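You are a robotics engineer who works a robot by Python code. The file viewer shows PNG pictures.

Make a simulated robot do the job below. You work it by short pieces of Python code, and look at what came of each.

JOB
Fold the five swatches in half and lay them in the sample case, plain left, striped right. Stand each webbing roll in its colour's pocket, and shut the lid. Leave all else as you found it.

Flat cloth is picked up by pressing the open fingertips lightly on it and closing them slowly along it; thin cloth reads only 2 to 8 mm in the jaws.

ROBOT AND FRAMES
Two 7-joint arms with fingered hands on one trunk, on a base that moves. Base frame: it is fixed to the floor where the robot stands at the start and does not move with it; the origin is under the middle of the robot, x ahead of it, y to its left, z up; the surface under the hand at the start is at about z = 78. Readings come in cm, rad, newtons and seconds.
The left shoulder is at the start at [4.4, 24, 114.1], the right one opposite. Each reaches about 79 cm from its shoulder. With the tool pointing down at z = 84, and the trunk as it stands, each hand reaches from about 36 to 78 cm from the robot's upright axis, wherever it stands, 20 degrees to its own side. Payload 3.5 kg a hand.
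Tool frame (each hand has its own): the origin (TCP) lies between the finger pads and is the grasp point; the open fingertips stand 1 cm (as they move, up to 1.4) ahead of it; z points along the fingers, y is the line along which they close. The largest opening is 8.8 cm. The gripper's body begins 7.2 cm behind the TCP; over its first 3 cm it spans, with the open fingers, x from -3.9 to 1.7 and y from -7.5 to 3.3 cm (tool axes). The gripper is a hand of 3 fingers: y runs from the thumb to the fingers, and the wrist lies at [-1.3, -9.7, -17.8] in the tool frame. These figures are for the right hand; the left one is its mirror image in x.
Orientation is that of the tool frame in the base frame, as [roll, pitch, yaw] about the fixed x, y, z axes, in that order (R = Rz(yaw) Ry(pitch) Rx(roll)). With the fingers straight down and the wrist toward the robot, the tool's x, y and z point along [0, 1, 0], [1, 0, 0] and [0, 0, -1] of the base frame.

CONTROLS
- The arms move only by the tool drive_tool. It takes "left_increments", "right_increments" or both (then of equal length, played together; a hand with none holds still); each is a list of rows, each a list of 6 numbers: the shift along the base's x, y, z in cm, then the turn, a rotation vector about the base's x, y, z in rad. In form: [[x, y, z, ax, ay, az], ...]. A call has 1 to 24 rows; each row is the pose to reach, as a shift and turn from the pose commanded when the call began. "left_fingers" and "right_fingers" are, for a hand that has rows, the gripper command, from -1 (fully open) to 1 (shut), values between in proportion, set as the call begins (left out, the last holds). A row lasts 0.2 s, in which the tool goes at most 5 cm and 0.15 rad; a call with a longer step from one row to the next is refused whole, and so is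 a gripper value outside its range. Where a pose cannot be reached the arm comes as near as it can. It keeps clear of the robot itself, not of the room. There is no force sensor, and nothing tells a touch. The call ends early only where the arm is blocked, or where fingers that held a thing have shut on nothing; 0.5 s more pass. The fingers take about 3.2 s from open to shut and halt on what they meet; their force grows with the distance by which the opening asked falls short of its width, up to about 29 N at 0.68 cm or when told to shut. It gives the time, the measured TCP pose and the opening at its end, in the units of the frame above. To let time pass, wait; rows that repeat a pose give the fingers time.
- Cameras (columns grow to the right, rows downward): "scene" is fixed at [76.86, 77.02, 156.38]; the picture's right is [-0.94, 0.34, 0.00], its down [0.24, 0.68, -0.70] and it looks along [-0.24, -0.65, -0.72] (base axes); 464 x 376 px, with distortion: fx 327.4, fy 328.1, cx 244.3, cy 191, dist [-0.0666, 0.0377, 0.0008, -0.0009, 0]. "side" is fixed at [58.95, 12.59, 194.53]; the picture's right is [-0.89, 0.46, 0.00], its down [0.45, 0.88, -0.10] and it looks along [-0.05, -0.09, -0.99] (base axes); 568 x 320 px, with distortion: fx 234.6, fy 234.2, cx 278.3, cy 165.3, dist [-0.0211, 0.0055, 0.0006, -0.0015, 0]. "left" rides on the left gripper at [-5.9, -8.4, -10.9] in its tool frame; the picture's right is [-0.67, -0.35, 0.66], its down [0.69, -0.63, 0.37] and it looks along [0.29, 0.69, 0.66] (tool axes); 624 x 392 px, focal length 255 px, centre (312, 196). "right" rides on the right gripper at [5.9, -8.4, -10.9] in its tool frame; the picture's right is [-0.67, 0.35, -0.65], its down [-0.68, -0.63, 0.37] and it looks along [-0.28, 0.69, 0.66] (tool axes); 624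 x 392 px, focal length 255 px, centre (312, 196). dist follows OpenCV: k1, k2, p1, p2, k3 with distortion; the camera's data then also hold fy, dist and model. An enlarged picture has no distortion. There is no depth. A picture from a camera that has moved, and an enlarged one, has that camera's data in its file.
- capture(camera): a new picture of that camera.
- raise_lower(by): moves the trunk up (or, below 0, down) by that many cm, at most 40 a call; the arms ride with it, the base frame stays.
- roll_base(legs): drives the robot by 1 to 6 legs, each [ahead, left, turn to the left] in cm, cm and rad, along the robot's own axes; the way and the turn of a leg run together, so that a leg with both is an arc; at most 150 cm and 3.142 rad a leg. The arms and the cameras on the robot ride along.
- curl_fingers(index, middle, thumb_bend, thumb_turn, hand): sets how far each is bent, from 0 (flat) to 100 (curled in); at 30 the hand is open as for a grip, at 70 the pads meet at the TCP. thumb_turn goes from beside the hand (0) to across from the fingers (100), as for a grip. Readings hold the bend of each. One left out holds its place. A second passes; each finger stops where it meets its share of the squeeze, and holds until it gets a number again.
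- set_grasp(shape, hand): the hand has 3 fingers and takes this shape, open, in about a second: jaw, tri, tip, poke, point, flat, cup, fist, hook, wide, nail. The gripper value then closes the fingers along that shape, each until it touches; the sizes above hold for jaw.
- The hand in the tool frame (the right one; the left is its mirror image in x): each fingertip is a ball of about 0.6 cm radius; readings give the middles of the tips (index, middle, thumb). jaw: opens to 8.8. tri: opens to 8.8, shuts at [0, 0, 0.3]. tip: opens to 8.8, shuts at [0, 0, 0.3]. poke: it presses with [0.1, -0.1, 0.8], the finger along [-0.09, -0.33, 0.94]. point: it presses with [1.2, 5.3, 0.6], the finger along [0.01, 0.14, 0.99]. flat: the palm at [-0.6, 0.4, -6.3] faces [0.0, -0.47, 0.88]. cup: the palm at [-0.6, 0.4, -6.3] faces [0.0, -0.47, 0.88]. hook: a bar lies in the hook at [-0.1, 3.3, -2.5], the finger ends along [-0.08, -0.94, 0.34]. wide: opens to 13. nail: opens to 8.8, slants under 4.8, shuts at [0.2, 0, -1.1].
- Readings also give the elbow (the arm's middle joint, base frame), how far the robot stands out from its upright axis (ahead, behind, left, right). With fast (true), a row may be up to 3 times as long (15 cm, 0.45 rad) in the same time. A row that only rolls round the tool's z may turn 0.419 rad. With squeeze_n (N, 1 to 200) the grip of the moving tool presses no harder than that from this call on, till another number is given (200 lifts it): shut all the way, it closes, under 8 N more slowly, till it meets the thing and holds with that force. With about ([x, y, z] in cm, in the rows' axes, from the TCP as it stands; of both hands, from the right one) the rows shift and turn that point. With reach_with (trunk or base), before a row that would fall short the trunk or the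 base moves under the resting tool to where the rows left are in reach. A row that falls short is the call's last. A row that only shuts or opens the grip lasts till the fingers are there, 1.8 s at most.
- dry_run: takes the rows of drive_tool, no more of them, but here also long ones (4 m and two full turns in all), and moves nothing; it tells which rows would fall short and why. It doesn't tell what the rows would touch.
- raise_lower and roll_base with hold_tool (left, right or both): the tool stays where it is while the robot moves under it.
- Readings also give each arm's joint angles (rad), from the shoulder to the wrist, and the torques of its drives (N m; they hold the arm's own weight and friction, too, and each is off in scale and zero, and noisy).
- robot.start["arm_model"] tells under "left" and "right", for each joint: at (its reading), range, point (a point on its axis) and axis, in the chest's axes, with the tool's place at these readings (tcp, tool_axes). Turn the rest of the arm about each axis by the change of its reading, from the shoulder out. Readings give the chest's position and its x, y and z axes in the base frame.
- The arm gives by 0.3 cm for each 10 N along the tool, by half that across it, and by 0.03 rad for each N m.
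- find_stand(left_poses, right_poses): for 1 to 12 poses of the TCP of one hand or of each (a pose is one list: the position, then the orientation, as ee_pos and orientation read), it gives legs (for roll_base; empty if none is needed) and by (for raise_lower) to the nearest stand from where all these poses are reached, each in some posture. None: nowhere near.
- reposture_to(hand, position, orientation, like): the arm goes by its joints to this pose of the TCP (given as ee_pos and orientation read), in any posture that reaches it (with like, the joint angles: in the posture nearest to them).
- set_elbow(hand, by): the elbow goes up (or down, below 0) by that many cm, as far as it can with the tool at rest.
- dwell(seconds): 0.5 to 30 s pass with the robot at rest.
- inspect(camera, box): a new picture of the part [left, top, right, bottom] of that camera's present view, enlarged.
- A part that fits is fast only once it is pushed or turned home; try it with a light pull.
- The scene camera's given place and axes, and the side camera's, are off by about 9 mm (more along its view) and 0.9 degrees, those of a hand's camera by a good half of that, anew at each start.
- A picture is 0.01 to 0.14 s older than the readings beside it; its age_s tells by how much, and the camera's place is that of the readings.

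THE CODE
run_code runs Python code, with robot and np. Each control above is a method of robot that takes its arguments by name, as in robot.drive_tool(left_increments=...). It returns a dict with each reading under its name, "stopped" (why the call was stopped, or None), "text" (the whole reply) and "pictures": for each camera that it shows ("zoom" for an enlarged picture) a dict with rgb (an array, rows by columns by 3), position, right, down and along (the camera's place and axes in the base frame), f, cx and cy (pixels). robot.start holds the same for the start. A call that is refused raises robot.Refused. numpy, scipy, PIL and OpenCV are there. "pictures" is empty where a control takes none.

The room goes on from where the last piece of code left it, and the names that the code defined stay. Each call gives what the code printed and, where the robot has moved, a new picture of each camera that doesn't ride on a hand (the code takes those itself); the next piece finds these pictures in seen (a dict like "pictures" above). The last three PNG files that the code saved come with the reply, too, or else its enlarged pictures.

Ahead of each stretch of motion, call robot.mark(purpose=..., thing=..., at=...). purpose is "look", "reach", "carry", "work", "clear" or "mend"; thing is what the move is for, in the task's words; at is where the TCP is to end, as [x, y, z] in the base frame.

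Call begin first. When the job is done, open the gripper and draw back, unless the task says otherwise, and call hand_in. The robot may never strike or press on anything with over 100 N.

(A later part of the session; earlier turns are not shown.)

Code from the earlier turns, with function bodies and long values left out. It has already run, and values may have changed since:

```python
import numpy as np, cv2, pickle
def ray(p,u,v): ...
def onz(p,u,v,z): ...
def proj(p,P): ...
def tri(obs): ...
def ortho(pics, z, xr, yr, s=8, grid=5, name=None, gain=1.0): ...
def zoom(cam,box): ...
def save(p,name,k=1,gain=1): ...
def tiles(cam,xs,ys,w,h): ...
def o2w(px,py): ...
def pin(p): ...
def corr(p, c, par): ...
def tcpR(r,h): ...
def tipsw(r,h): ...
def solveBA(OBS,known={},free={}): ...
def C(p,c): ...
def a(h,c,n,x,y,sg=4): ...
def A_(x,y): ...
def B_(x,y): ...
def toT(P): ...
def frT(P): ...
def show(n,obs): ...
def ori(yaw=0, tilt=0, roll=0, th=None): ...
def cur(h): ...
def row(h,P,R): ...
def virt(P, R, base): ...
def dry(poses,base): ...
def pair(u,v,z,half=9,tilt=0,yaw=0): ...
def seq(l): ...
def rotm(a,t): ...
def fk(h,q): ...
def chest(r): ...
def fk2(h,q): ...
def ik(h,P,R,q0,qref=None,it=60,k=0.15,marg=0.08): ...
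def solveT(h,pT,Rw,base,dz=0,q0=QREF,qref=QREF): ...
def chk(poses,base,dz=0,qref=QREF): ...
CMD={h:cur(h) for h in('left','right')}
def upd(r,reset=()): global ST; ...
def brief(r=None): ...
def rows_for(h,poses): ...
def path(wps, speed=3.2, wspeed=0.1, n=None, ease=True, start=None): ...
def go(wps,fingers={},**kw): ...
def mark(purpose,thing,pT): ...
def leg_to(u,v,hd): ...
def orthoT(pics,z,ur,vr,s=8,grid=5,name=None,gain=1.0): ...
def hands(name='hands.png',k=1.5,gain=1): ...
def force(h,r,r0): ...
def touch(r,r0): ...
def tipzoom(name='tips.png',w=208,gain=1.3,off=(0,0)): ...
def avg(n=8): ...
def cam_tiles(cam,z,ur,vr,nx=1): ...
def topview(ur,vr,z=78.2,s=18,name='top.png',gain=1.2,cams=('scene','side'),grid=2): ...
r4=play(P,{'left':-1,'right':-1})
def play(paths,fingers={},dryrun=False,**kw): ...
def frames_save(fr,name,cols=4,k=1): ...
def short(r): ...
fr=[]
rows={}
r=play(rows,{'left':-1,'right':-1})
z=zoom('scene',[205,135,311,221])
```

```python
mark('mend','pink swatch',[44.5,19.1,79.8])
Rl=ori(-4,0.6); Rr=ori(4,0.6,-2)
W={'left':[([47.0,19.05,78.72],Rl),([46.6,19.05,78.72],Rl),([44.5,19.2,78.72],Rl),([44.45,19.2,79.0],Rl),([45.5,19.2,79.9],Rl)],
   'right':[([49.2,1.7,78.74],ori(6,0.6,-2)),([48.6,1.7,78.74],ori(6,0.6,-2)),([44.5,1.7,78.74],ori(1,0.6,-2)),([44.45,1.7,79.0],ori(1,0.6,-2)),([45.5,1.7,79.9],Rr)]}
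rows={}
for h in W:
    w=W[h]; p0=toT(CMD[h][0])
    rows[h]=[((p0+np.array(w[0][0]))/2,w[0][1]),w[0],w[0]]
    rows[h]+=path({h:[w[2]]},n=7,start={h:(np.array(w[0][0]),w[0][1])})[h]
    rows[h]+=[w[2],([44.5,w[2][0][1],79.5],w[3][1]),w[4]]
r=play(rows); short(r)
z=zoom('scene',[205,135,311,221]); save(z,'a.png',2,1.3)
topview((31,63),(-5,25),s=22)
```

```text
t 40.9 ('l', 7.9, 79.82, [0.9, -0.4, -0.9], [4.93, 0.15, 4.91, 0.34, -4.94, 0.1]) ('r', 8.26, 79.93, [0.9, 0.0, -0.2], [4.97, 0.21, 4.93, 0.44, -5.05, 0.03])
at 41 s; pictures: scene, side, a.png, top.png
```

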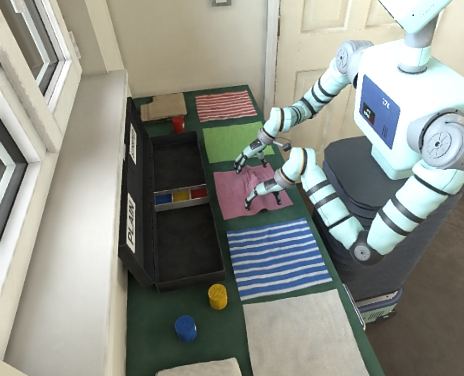

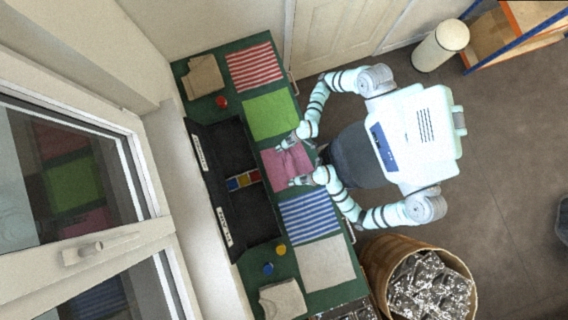

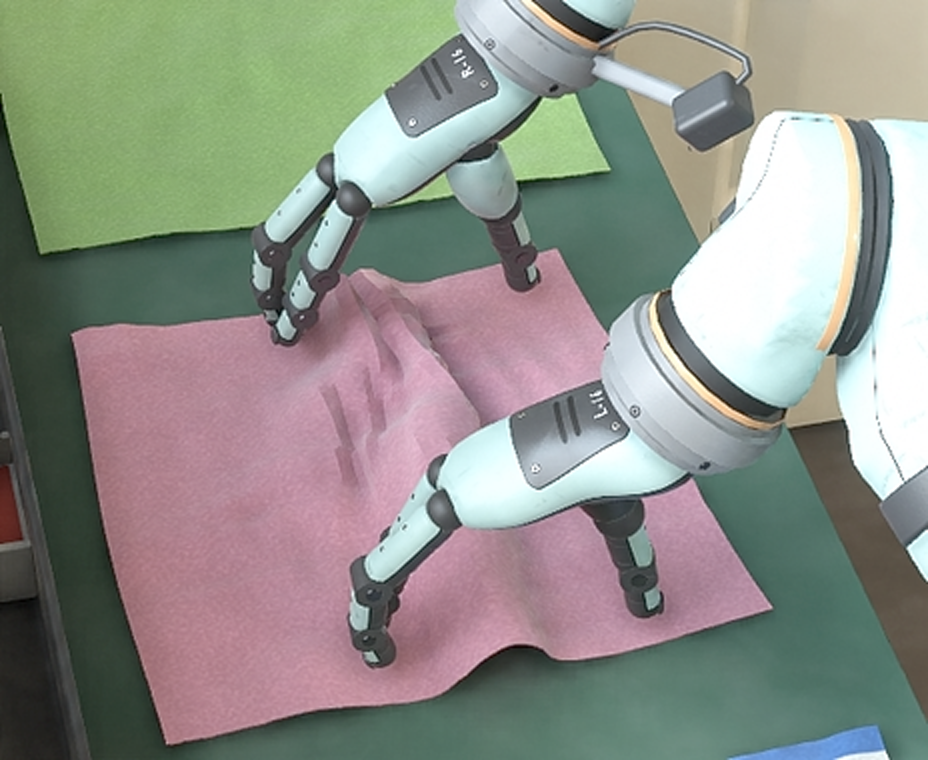

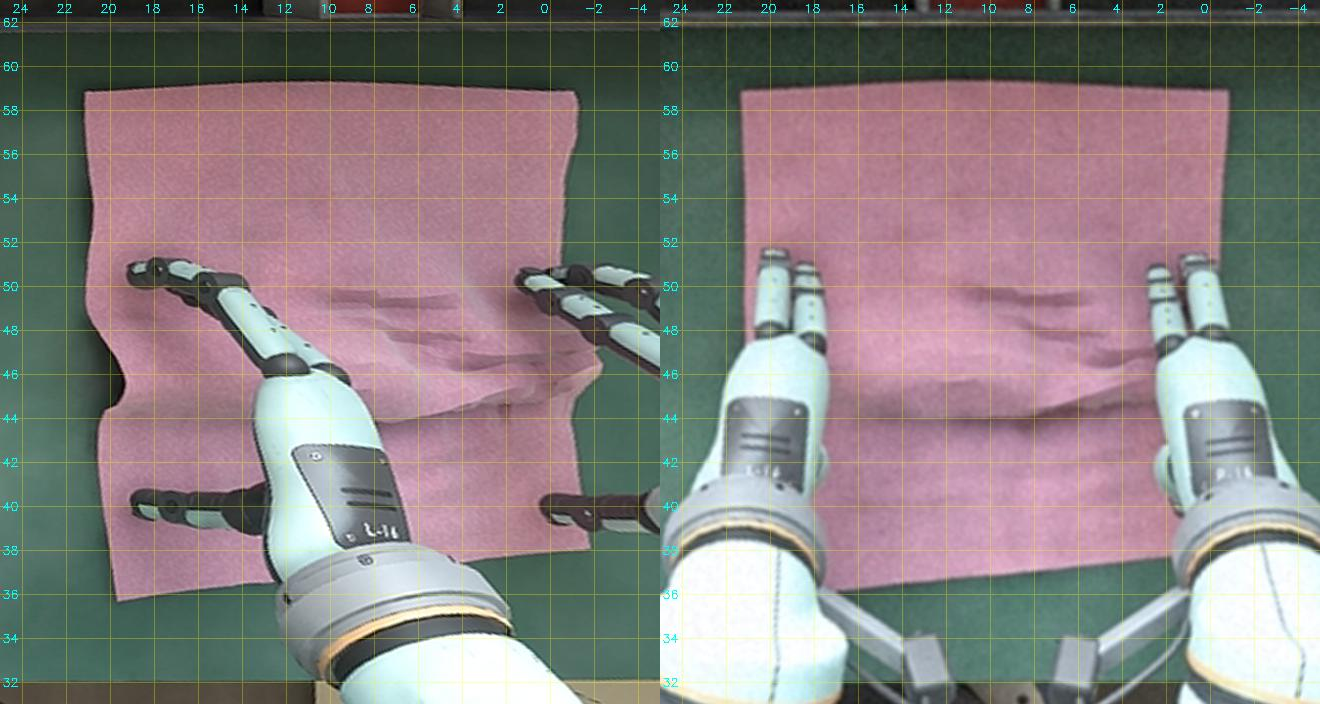

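```python
mark('reach','pink swatch',[48.6,19.0,78.8])
Rl=ori(-2,0.6,0); Rr=ori(4,0.6,-2)
W={'left':[([48.4,18.9,79.9],Rl),([48.6,18.9,78.72],Rl)],'right':[([49.2,1.5,80.2],Rr),([49.5,1.5,78.74],Rr)]}
r=go(W,n=6); short(r)
mark('work','pink swatch',[48.6,19.0,78.9])
fr=[zoom('scene',[205,135,311,221])['rgb']]
def step(dz,n,**kw):
    return play({h:[(toT(CMD[h][0])+[0,0,dz*(i+1)/n],CMD[h][1]) for i in range(n)] for h in CMD},**kw)
r=step(0.06,1,fingers={'left':1,'right':1},squeeze_n=6); short(r)
for i in range(9):
    fr.append(zoom('scene',[205,135,311,221])['rgb'])
    if max(r['left_grip_width'],r['right_grip_width'])<1.0: break
    rows={}
    for h in CMD:
        F=force(h,r,r4)[2]
        rows[h]=[(toT(CMD[h][0])+[0,0,0.06 if F>4.2 else (-0.05 if F<1.5 and r[h+'_grip_width']>1.2 else 0)],CMD[h][1])]
    r=play(rows); short(r)
frames_save(fr,'movie.png',3)
tipzoom(w=312)
topview((31,63),(-5,25),s=22)
print([CMD[h][0][2] for h in CMD])
```

```text
t 42.9 ('l', 7.92, 78.85, [0.5, 0.7, 3.6], [4.93, 0.15, 4.99, 0.33, -5.04, 0.06]) ('r', 8.26, 78.96, [-1.3, -0.4, 4.8], [4.97, 0.21, 4.99, 0.26, -5.05, 0.03])
t 46.8 ('l', 5.31, 78.99, [-3.3, 0.4, 5.5], [1.82, 0.27, 3.13, 0.33, -3.88, 0.24]) ('r', 4.29, 79.06, [-2.6, -0.3, 5.8], [2.56, 0.29, 1.41, 0.35, -3.54, 0.3])
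STOPPED stopped in row 1 (right hand): the held thing left the tool; the commanded pose is now the measured one
t 48.3 ('l', 3.06, 79.03, [-1.3, -0.2, 1.7], [1.05, 0.23, 2.0, 0.3, -2.87, 0.31]) ('r', 1.87, 79.16, [1.9, 0.1, 2.2], [1.37, 0.41, 0.08, 0.19, -2.89, 0.24])
t 49.0 ('l', 1.3, 79.04, [-0.8, -0.2, 1.4], [0.43, 0.26, 1.17, 0.28, -1.9, 0.27]) ('r', 0.47, 79.05, [-1.9, -0.6, 0.4], [-0.44, 0.11, -0.4, 0.21, -1.7, 0.01])
t 49.8 ('l', 0.0, 79.11, [-0.5, 0.1, 4.5], [-0.12, 0.19, 0.09, 0.42, -1.58, 0.33]) ('r', 0.19, 79.05, [-1.0, -0.3, 0.3], [-0.19, 0.19, -0.36, 0.19, -1.55, 0.26])
[np.float64(78.98), np.float64(79.16)]
at 50 s; pictures: scene, side, movie.png, tips.png, top.png
```

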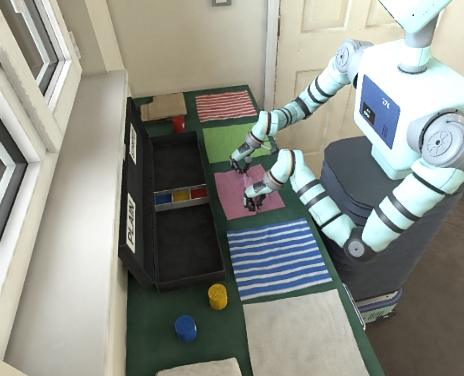

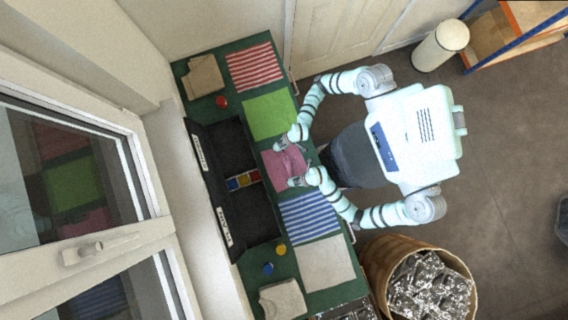

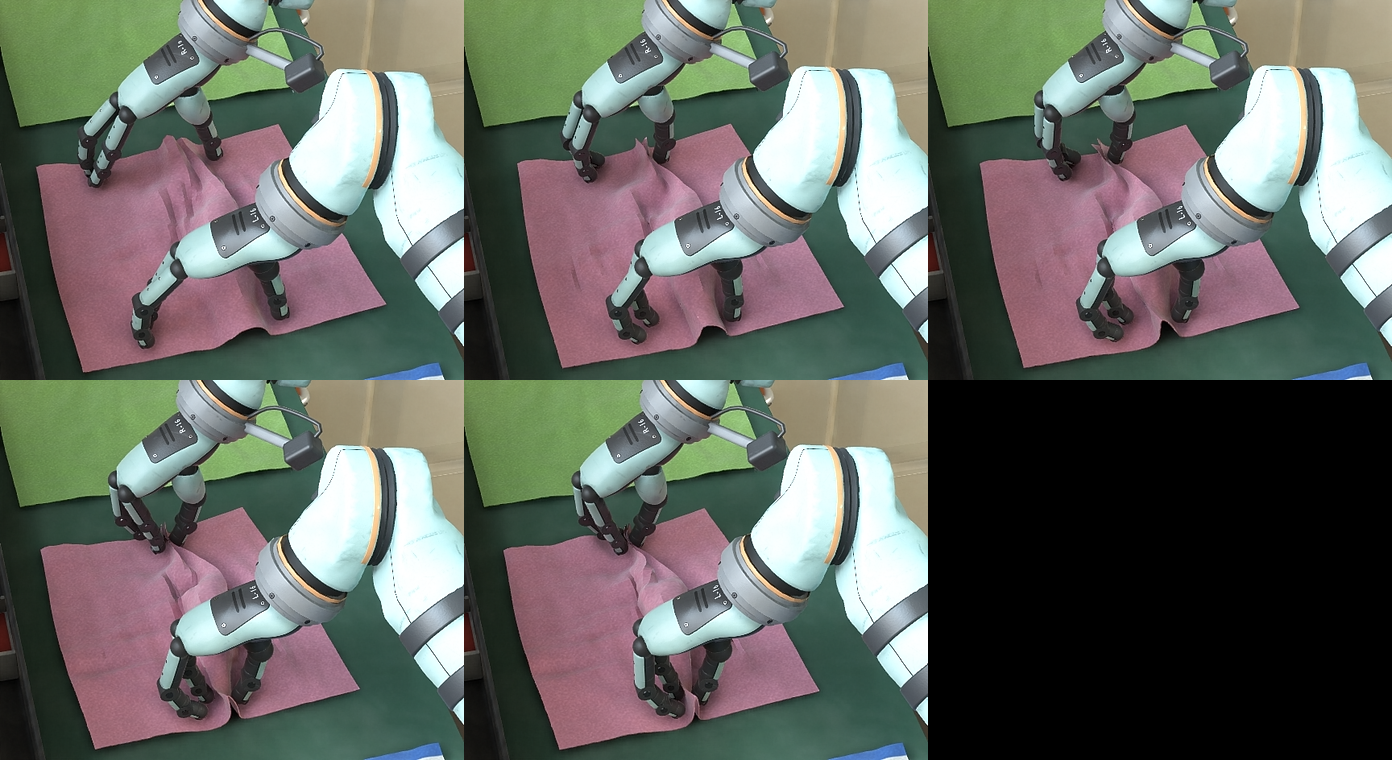

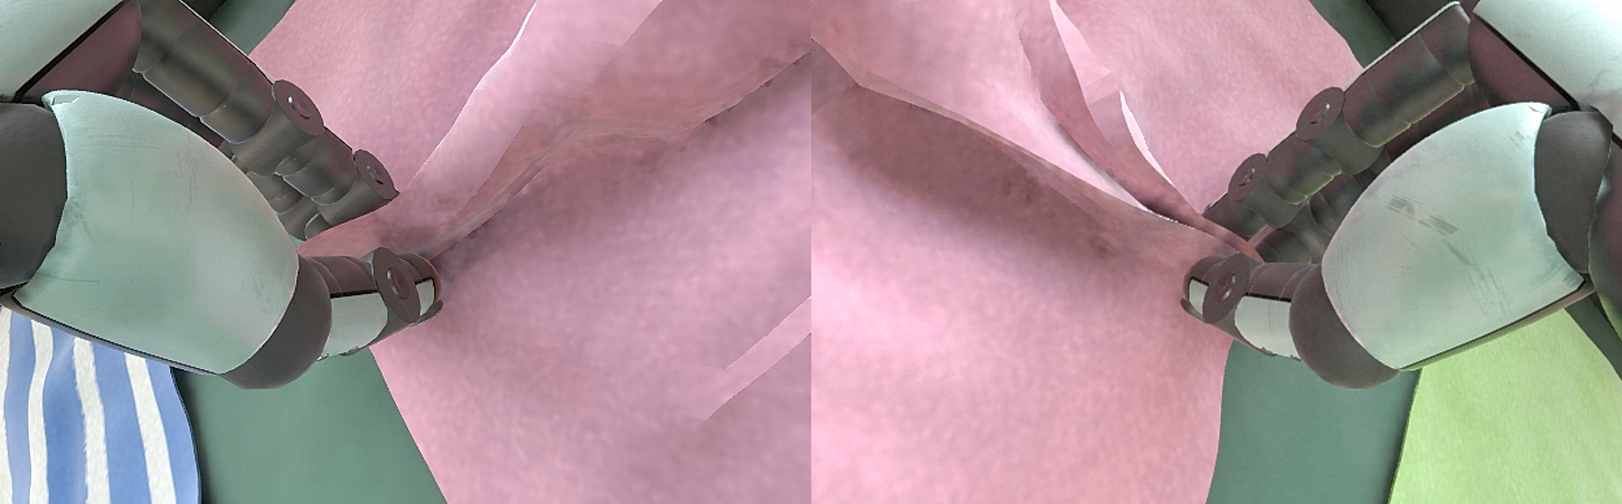

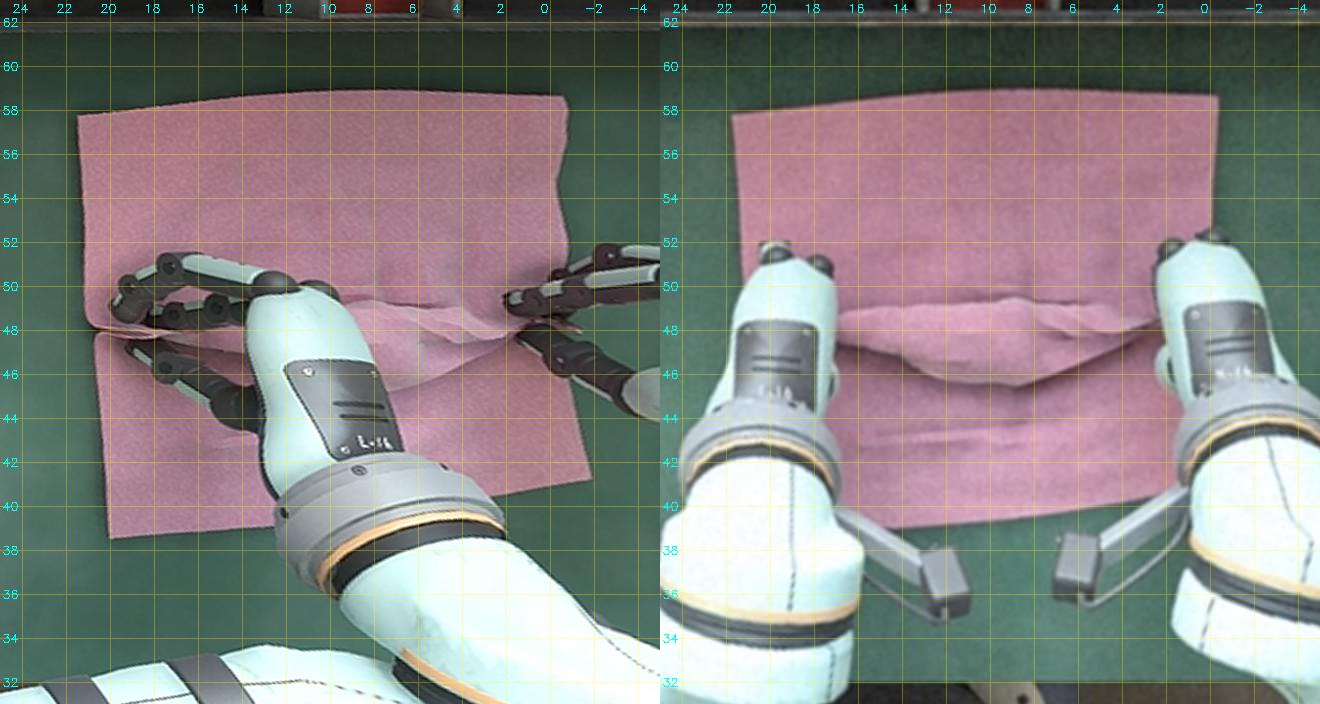

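```python
import re
def play2(paths,fingers={},**kw):
    r=play(paths,fingers,**kw); k=0
    while r['stopped'] and 'held thing left' in r['stopped'] and k<3:
        i=int(re.search(r'row (\d+)',r['stopped']).group(1)); k+=1
        paths={h:l[i:] for h,l in paths.items()}
        if not len(next(iter(paths.values()))): break
        r=play(paths,**kw)
    return r
mark('mend','pink swatch',[50,1.5,80.2])
Rt=ori(5,8,-2)
rows=[([49.5,1.5,79.1],ori(4.5,4.5,-2)),([49.5,1.5,79.04],Rt)]
r=play2({'right':rows}); short(r)
rows=[([49.5,1.5,79.04+0.2*min(1,(i+1)/10)],Rt) for i in range(14)]+[([49.5,1.5,79.8],ori(4.5,5,-2)),([49.8,1.5,80.2],Rr)]
r=play2({'right':rows},{'right':-1}); short(r)
z=zoom('scene',[205,135,311,221]); save(z,'a.png',2,1.3)
topview((31,63),(-5,25),s=22)
```

```text
t 51.0 ('l', 0.0, 79.09, [0.3, -0.4, 2.5], [-0.12, 0.19, 0.15, 0.33, -1.31, 0.32]) ('r', 0.21, 79.2, [-3.0, 0.4, 6.8], [-0.19, 0.19, -0.36, 0.19, -1.55, 0.26])
t 55.5 ('l', 0.0, 79.07, [-0.5, 0.3, 3.6], [-0.2, 0.24, 0.15, 0.33, -1.43, 0.37]) ('r', 8.5, 80.1, [-0.3, -0.2, -1.0], [4.68, 0.36, 5.02, 0.51, -4.95, 0.18])
at 55 s; pictures: scene, side, a.png, top.png
```

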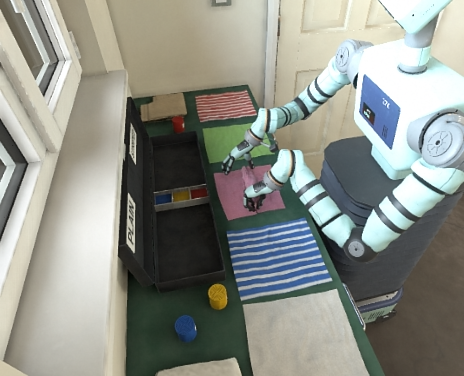

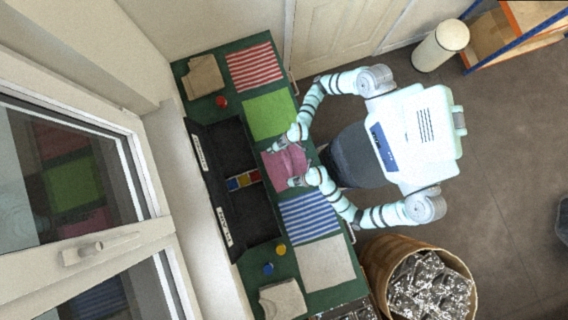

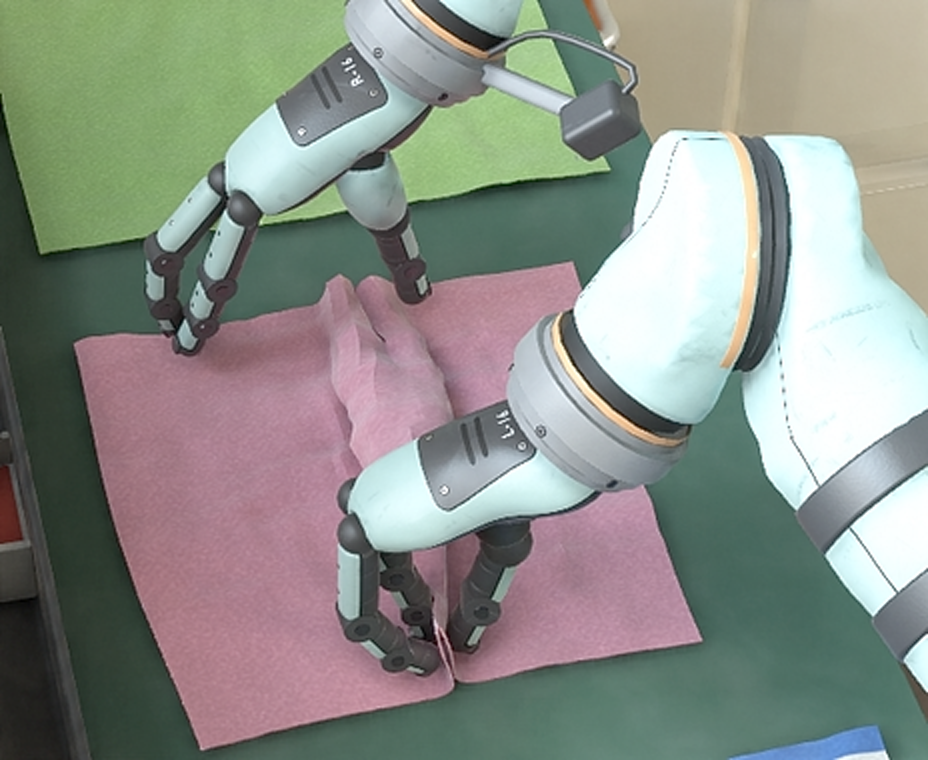

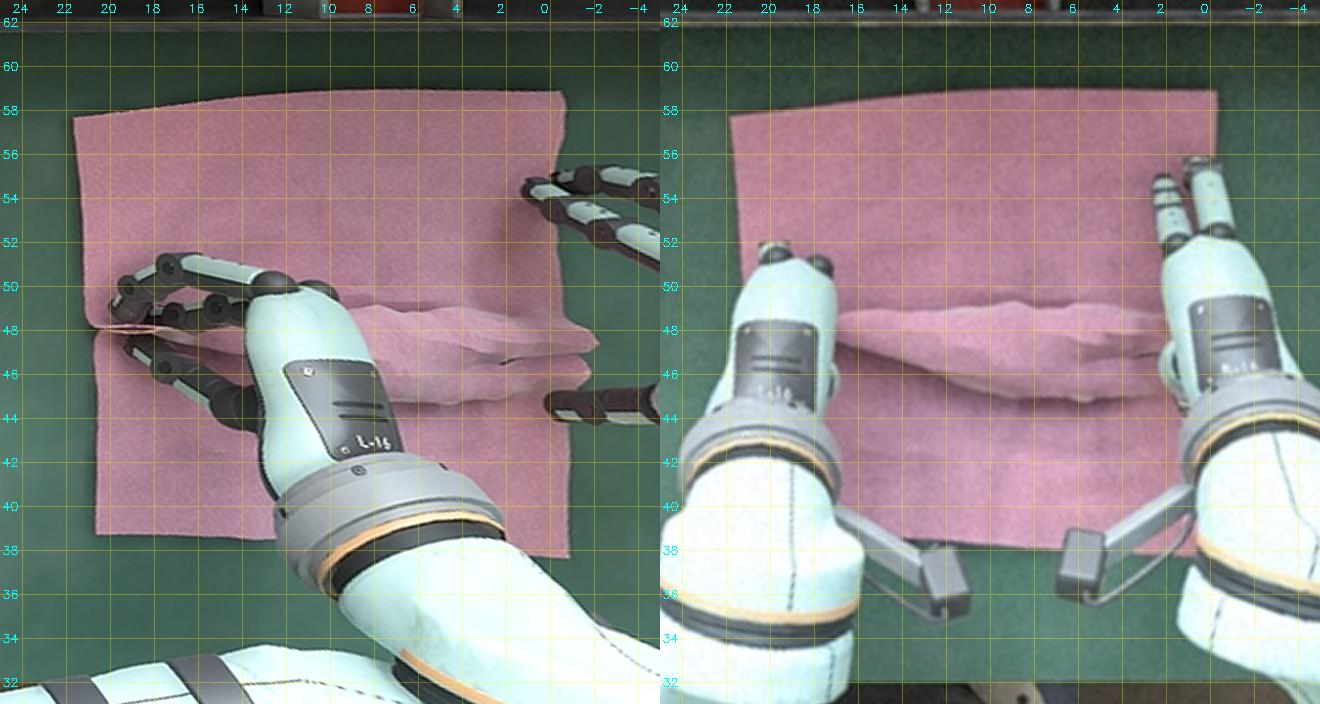

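```python
mark('mend','pink swatch',[48.5,1.5,80.0])
Rt=ori(3,5,-2)
rows=[([49.4,1.5,79.6],Rt),([49.2,1.5,78.98],Rt),([49.2,1.5,78.98],Rt)]+[([49.2-2.8*(i+1)/5,1.5+0.3*(i+1)/5,78.98],Rt) for i in range(5)]+[([46.4,1.8,78.98],Rt),([46.5,1.8,79.9],Rt),([47.6,1.7,80.3],ori(3,3,-2)),([48.7,1.6,80.0],ori(2,1,-2))]
r=play2({'right':rows}); short(r)
z=zoom('scene',[205,135,311,221]); save(z,'a.png',2,1.3)
topview((31,63),(-5,25),s=22)
```

```text
t 58.4 ('l', 0.0, 79.07, [-0.4, 0.4, 3.5], [-0.2, 0.24, 0.15, 0.33, -1.43, 0.37]) ('r', 8.5, 79.92, [0.0, -0.4, -0.4], [4.73, 0.29, 5.02, 0.51, -5.1, 0.08])
at 58 s; pictures: scene, side, a.png, top.png
```

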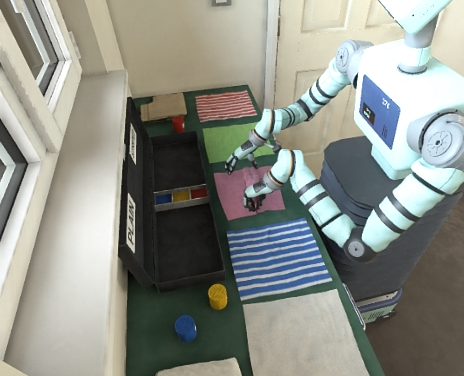

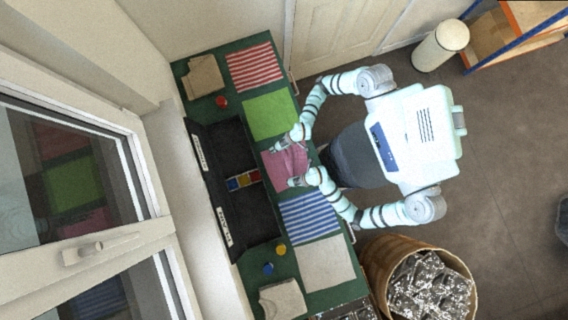

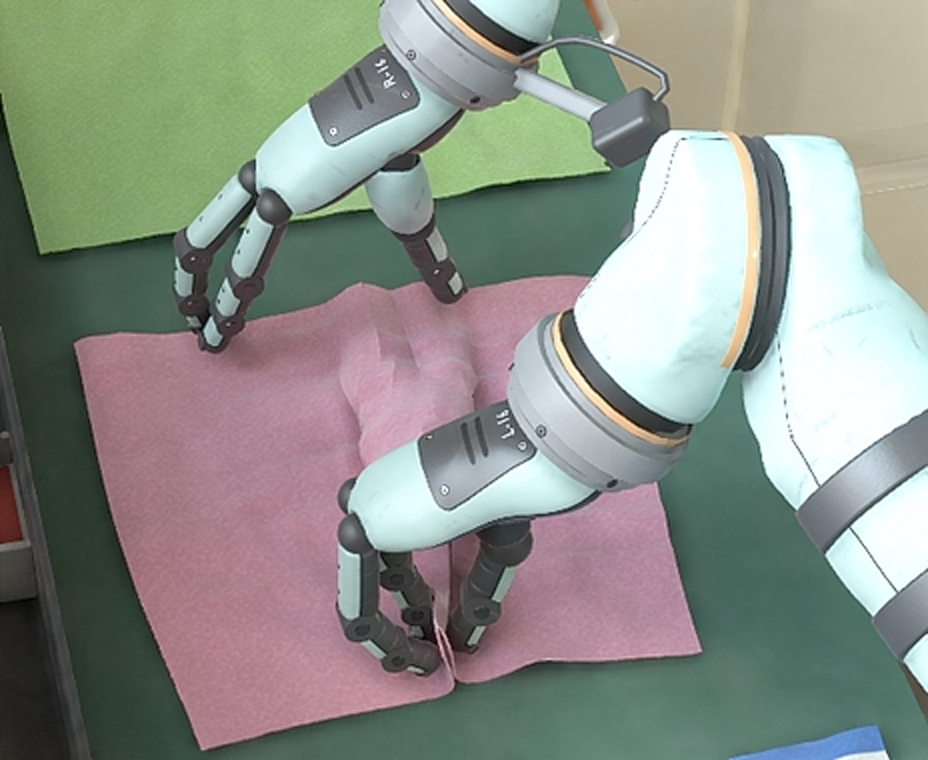

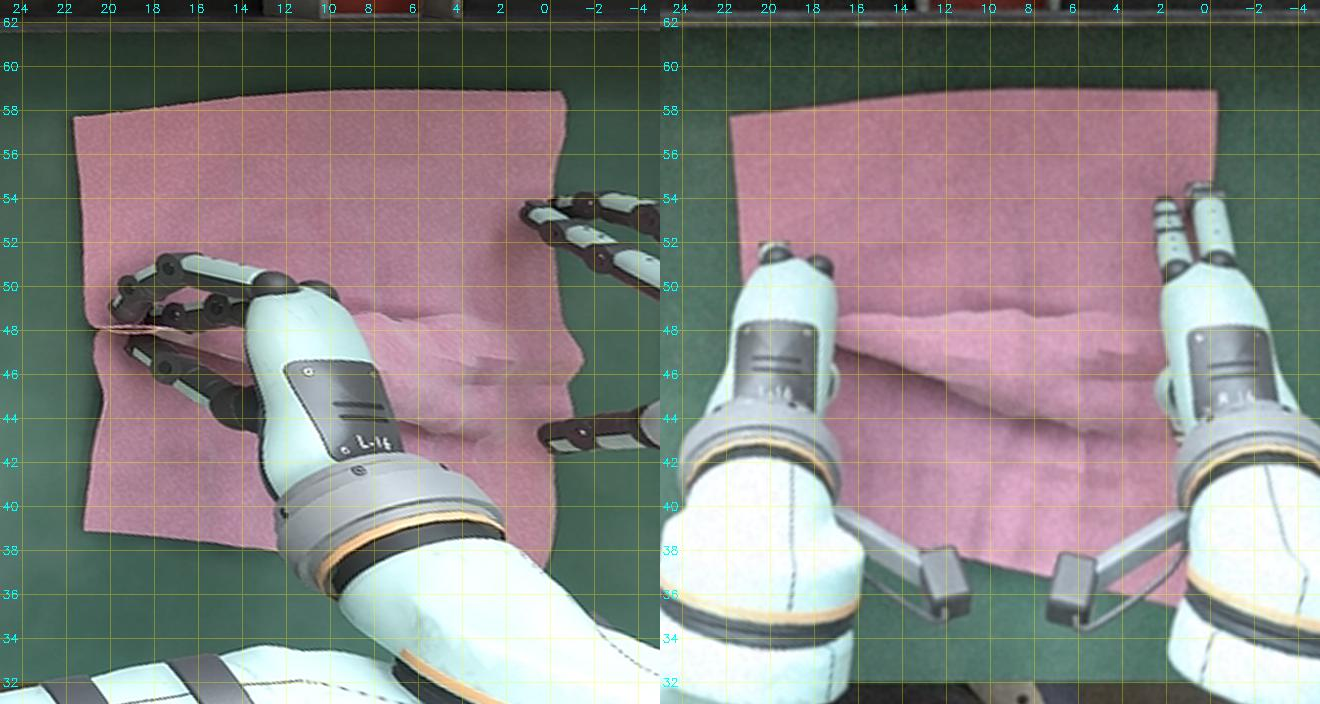

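```python
mark('work','pink swatch',[49.4,1.75,78.9])
Rr=ori(2,1.0,-1)
r=play2({'right':[([49.3,1.75,79.6],Rr),([49.4,1.75,79.0],Rr),([49.4,1.75,78.82],Rr)]}); short(r)
r=play2({'right':[([49.4,1.75,78.9],Rr)]},{'right':1},squeeze_n=6); short(r)
for i in range(5):
    T=np.array(r['right_fingertips']); gap=max(T[0,1],T[1,1])-T[2,1]
    if gap<1.9: break
    F=force('right',r,r4)[2]
    r=play2({'right':[(toT(CMD['right'][0])+[0,0,0.06 if F>3.5 else 0],Rr)]}); short(r)
z=zoom('scene',[205,135,311,221]); save(z,'a.png',2,1.3)
tipzoom(w=312)
topview((31,63),(-5,25),s=22)
```

```text
t 59.2 ('l', 0.0, 79.07, [-0.3, 0.3, 3.4], [-0.2, 0.24, 0.15, 0.33, -1.43, 0.37]) ('r', 8.48, 78.93, [-1.2, -0.3, 6.0], [4.73, 0.29, 5.07, 0.36, -4.97, 0.07])
t 61.7 ('l', 0.0, 79.07, [1.2, -0.4, 2.1], [-0.2, 0.24, 0.15, 0.33, -1.43, 0.37]) ('r', 7.36, 79.05, [-3.5, -0.2, 6.2], [4.21, 0.42, 3.31, 0.29, -4.43, 0.34])
t 62.2 ('l', 0.0, 79.07, [1.1, -0.5, 2.2], [-0.2, 0.24, 0.15, 0.33, -1.43, 0.37]) ('r', 7.18, 79.04, [-2.5, -0.1, 5.9], [4.18, 0.43, 3.31, 0.29, -4.11, 0.3])
t 62.8 ('l', 0.0, 79.07, [0.7, -0.3, 2.6], [-0.2, 0.24, 0.15, 0.33, -1.43, 0.37]) ('r', 6.98, 79.06, [-1.7, -0.1, 4.3], [4.18, 0.43, 3.2, 0.33, -3.98, 0.21])
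t 63.2 ('l', 0.0, 79.07, [0.3, -0.1, 3.1], [-0.2, 0.24, 0.15, 0.33, -1.43, 0.37]) ('r', 7.02, 79.06, [-2.9, -1.4, 4.5], [4.17, 0.47, 3.09, 0.28, -3.98, 0.21])
t 63.5 ('l', 0.0, 79.07, [0.8, -0.4, 1.9], [-0.2, 0.24, 0.15, 0.33, -1.43, 0.37]) ('r', 6.97, 79.1, [-1.8, -0.1, 2.3], [4.17, 0.47, 2.97, 0.3, -3.81, 0.41])
t 63.7 ('l', 0.0, 79.07, [0.0, -0.2, 3.4], [-0.2, 0.24, 0.15, 0.33, -1.43, 0.37]) ('r', 6.97, 79.11, [-1.9, -0.1, 3.1], [4.03, 0.46, 2.97, 0.3, -3.81, 0.41])
at 64 s; pictures: scene, side, a.png, tips.png, top.png
```

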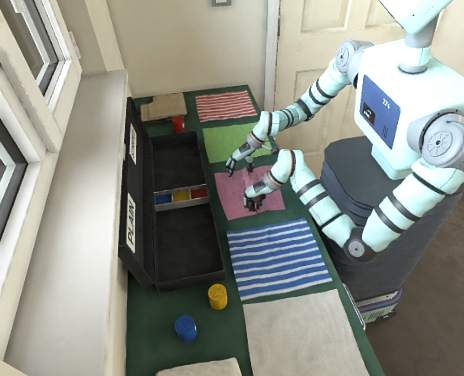

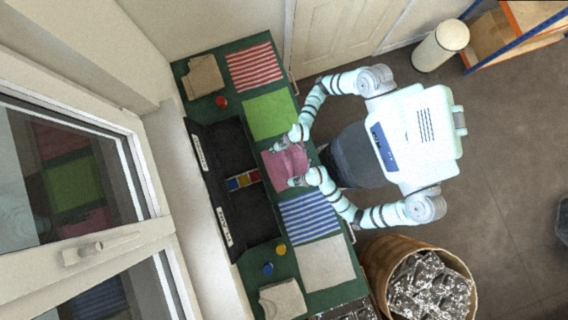

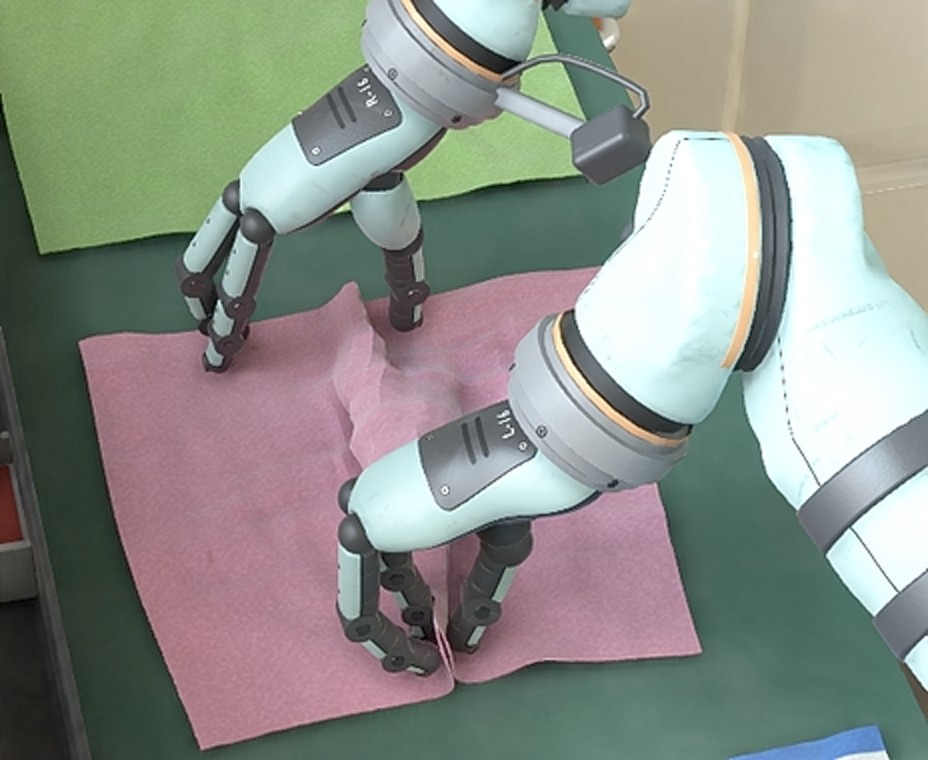

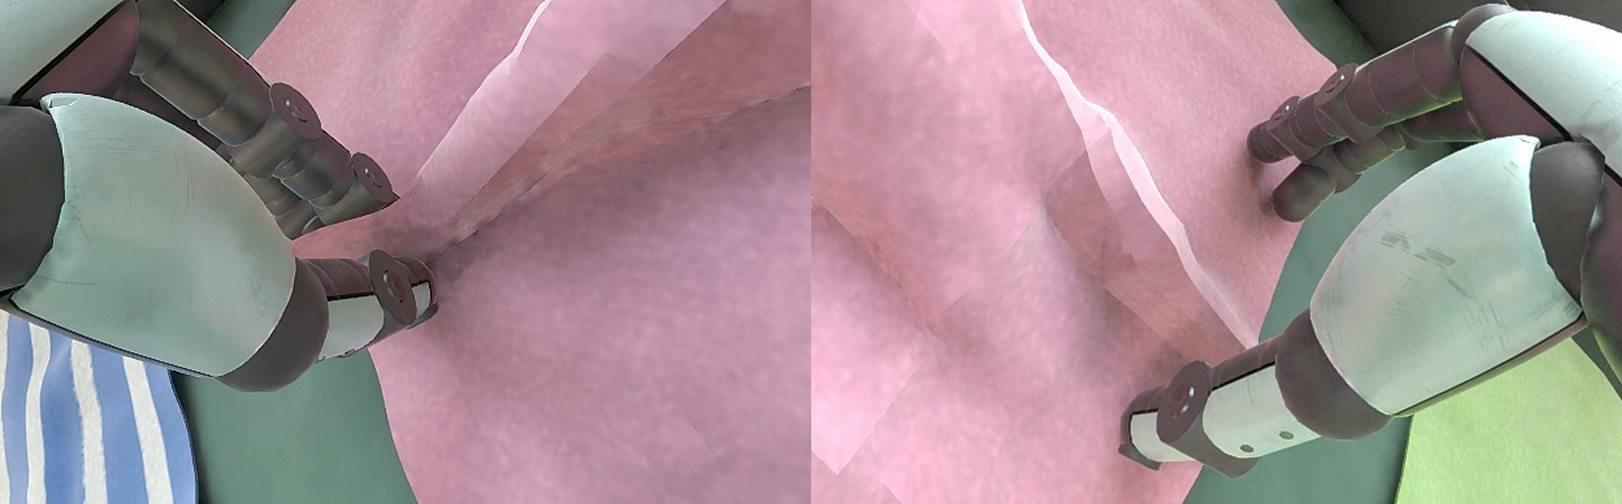

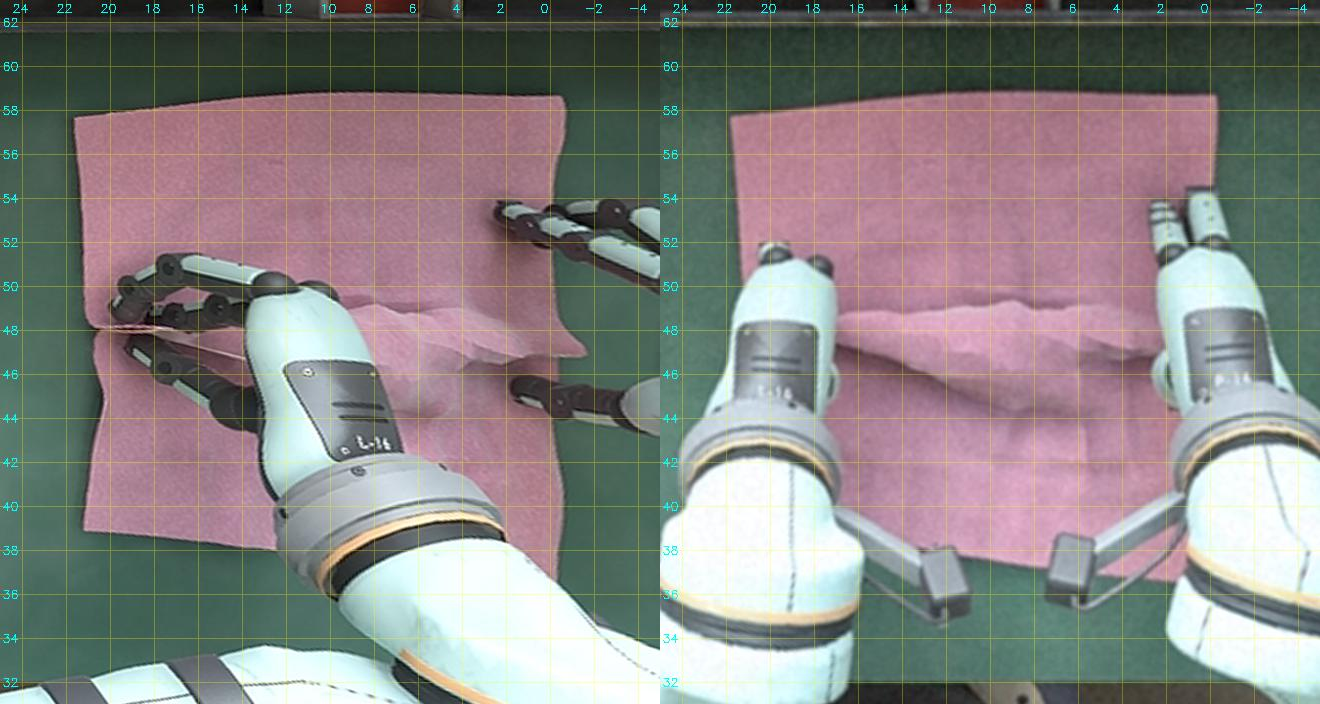

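```python
print(CMD['right'][0])
r=play2({'right':[(toT(CMD['right'][0])+[0,0,0.15],Rr)]},squeeze_n=6); short(r)
for i in range(6):
    T=np.array(r['right_fingertips']); gap=max(T[0,1],T[1,1])-T[2,1]
    if gap<1.9: break
    r=upd(robot.dwell(seconds=0.5)); short(r)
z=zoom('scene',[205,135,311,221]); save(z,'a.png',2,1.3)
tipzoom(w=312)
topview((31,63),(-5,25),s=22)
```

```text
[49.238 -4.369 79.14 ]
t 64.4 ('l', 0.0, 79.07, [0.1, -0.2, 2.9], [-0.2, 0.24, 0.15, 0.33, -1.43, 0.37]) ('r', 6.63, 79.17, [-0.3, -0.1, 0.2], [4.03, 0.46, 2.97, 0.3, -3.38, 0.4])
t 64.9 ('l', 0.0, 79.07, [0.2, -0.0, 2.9], [-0.2, 0.24, 0.15, 0.33, -1.43, 0.37]) ('r', 5.51, 79.16, [-0.1, -0.0, -0.6], [4.0, 0.44, 2.33, 0.32, -3.42, 0.35])
t 65.4 ('l', 0.0, 79.07, [-0.3, 0.1, 3.1], [-0.2, 0.24, 0.15, 0.33, -1.43, 0.37]) ('r', 4.16, 79.16, [-1.2, -0.3, 0.3], [3.38, 0.39, 1.51, 0.27, -2.75, 0.32])
t 66.0 ('l', 0.0, 79.07, [-0.0, 0.0, 3.4], [-0.2, 0.24, 0.15, 0.33, -1.43, 0.37]) ('r', 2.62, 79.16, [0.0, -0.4, -0.7], [2.8, 0.34, 0.73, 0.41, -2.19, 0.35])
t 66.5 ('l', 0.0, 79.07, [-0.1, 0.2, 2.9], [-0.2, 0.24, 0.15, 0.33, -1.43, 0.37]) ('r', 0.79, 79.17, [0.2, 0.0, -0.5], [1.99, 0.38, -0.07, 0.41, -1.38, 0.27])
t 67.0 ('l', 0.0, 79.07, [-0.3, -0.0, 3.5], [-0.2, 0.24, 0.15, 0.33, -1.43, 0.37]) ('r', 0.04, 79.18, [-1.0, -0.3, 0.2], [1.29, 0.31, -0.01, 0.42, -0.88, 0.27])
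t 67.5 ('l', 0.0, 79.07, [0.3, -0.2, 2.8], [-0.2, 0.24, 0.15, 0.33, -1.43, 0.37]) ('r', 0.0, 79.17, [0.2, 0.1, -0.2], [0.53, 0.45, -0.09, 0.38, -0.94, 0.24])
at 68 s; pictures: scene, side, a.png, tips.png, top.png
```

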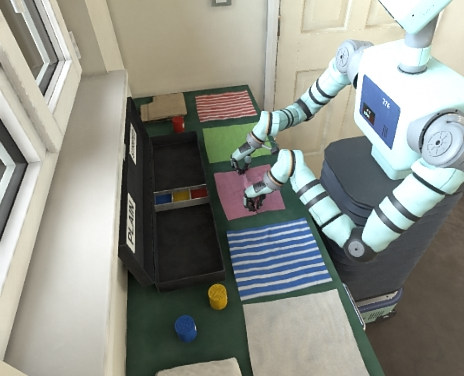

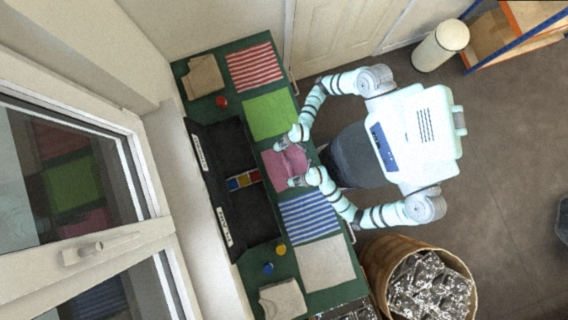

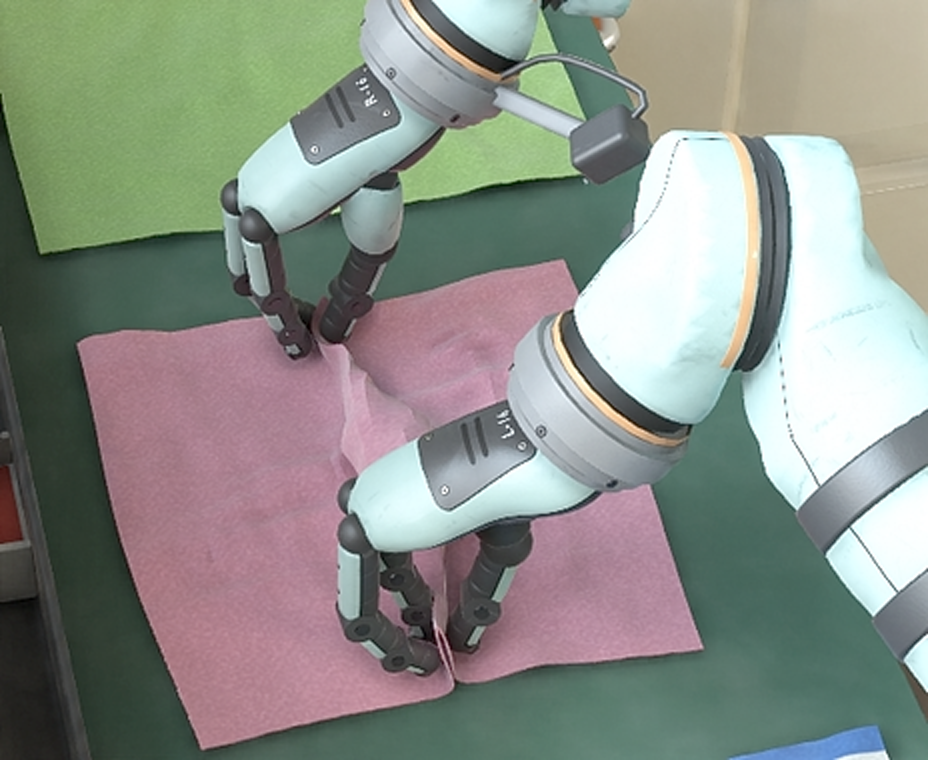

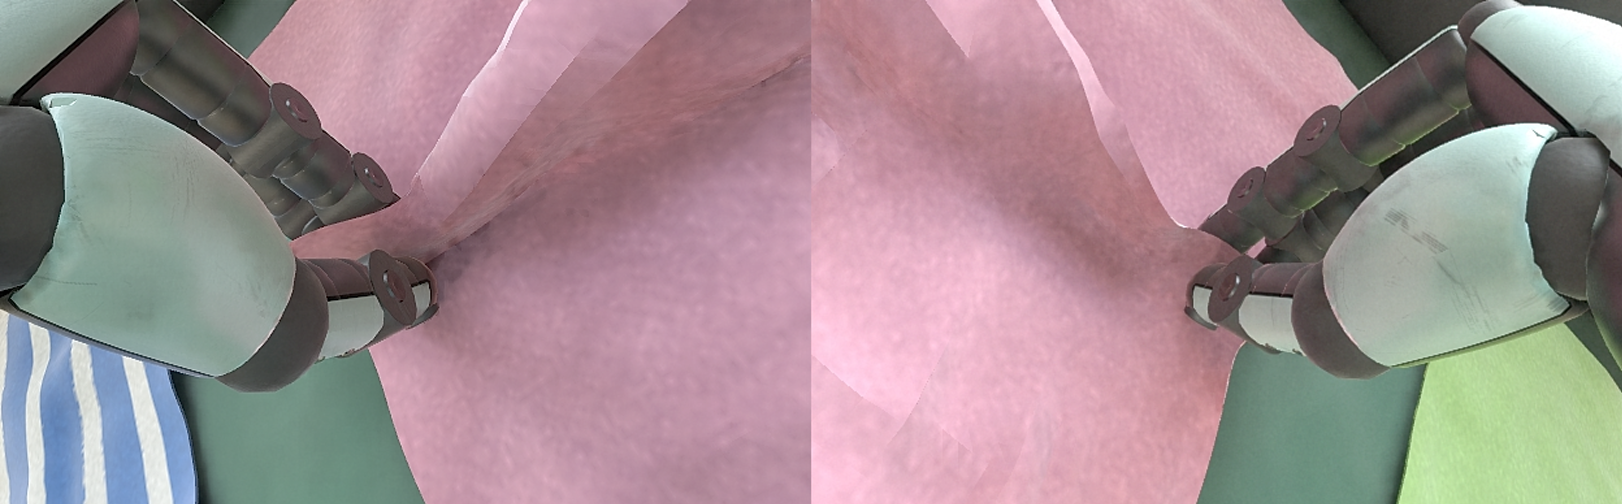

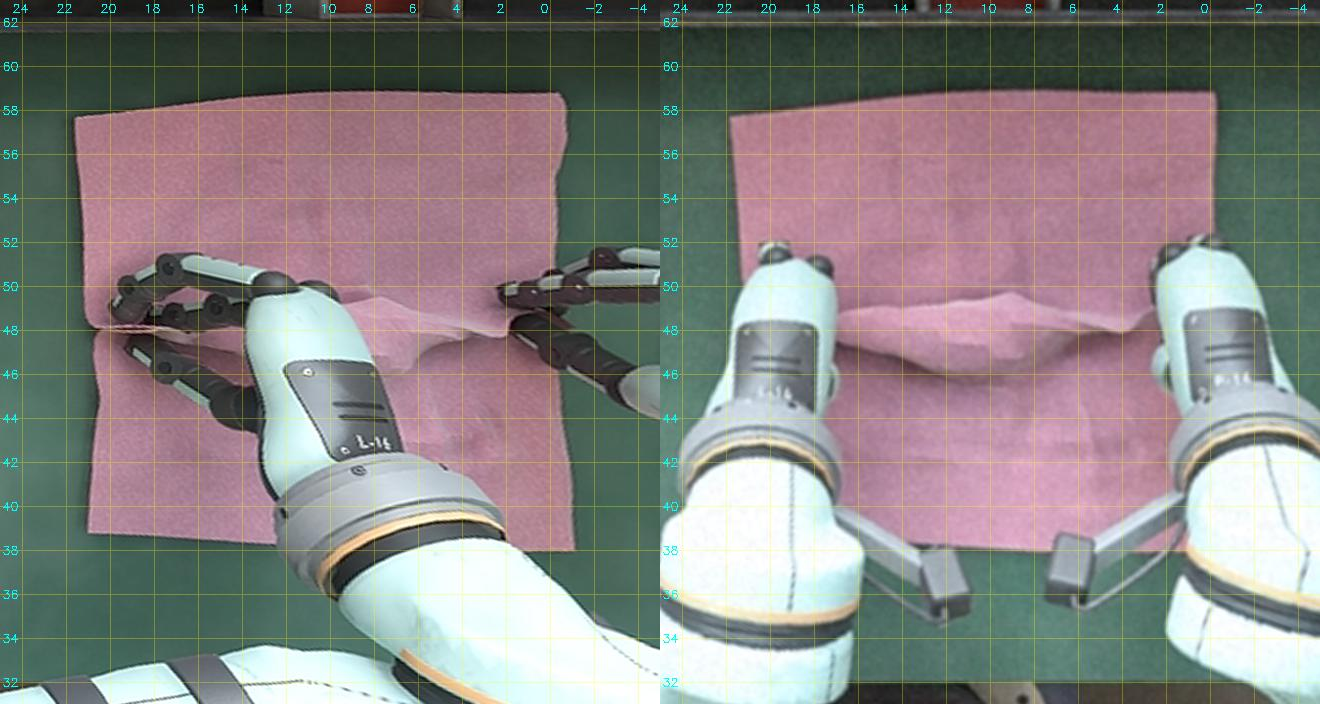

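```python
mark('carry','pink swatch',[53,23,96])
W={'left':[([48.6,18.9,83],ori(-2,1)),([49.2,19.6,90],ori(-4,3)),([54,24.0,96],ori(-6,6))],
   'right':[([49.2,1.7,83],ori(2,1)),([49.0,2.4,90],ori(4,3)),([53.6,6.8,96],ori(6,6))]}
r=play2(path(W,speed=2.0)); short(r); brief()
z=zoom('scene',[180,110,320,224]); save(z,'a.png',2,1.3)
hands();
```

```text
t 71.7 ('l', 0.0, 95.93, [-3.1, 0.6, -1.5], [-0.2, 0.24, 0.09, 0.24, -1.43, 0.37]) ('r', 0.0, 95.85, [-4.8, -2.4, -2.4], [0.34, 0.31, -0.11, 0.27, -0.84, 0.33])
t 71.7 stopped None base [6.48, 18.66, -0.115] T [ 4.124 19.318] chest z 114.09
  l T [54.036 23.932 95.93 ] dev [ 0.036 -0.068 -0.07 ] rdev [-0.001 -0.005 -0.   ] w 0.0 elb [34. 47. 95.]
    q [0.92, 0.328, -0.546, 2.051, 1.141, -2.386, 1.698] tips [[-0.56, -0.2, 0.24], [0.91, 0.09, 0.24], [0.1, -1.43, 0.37]]
  r T [53.538  6.82  95.85 ] dev [-0.062  0.02  -0.15 ] rdev [-0.002  0.002 -0.001] w 0.0 elb [ 30. -12.  92.]
    q [0.756, 0.368, -0.321, 2.176, 1.185, -2.424, 1.515] tips [[0.5, 0.34, 0.31], [-0.89, -0.11, 0.27], [0.09, -0.84, 0.33]]
at 72 s; pictures: scene, side, a.png, hands.png
```

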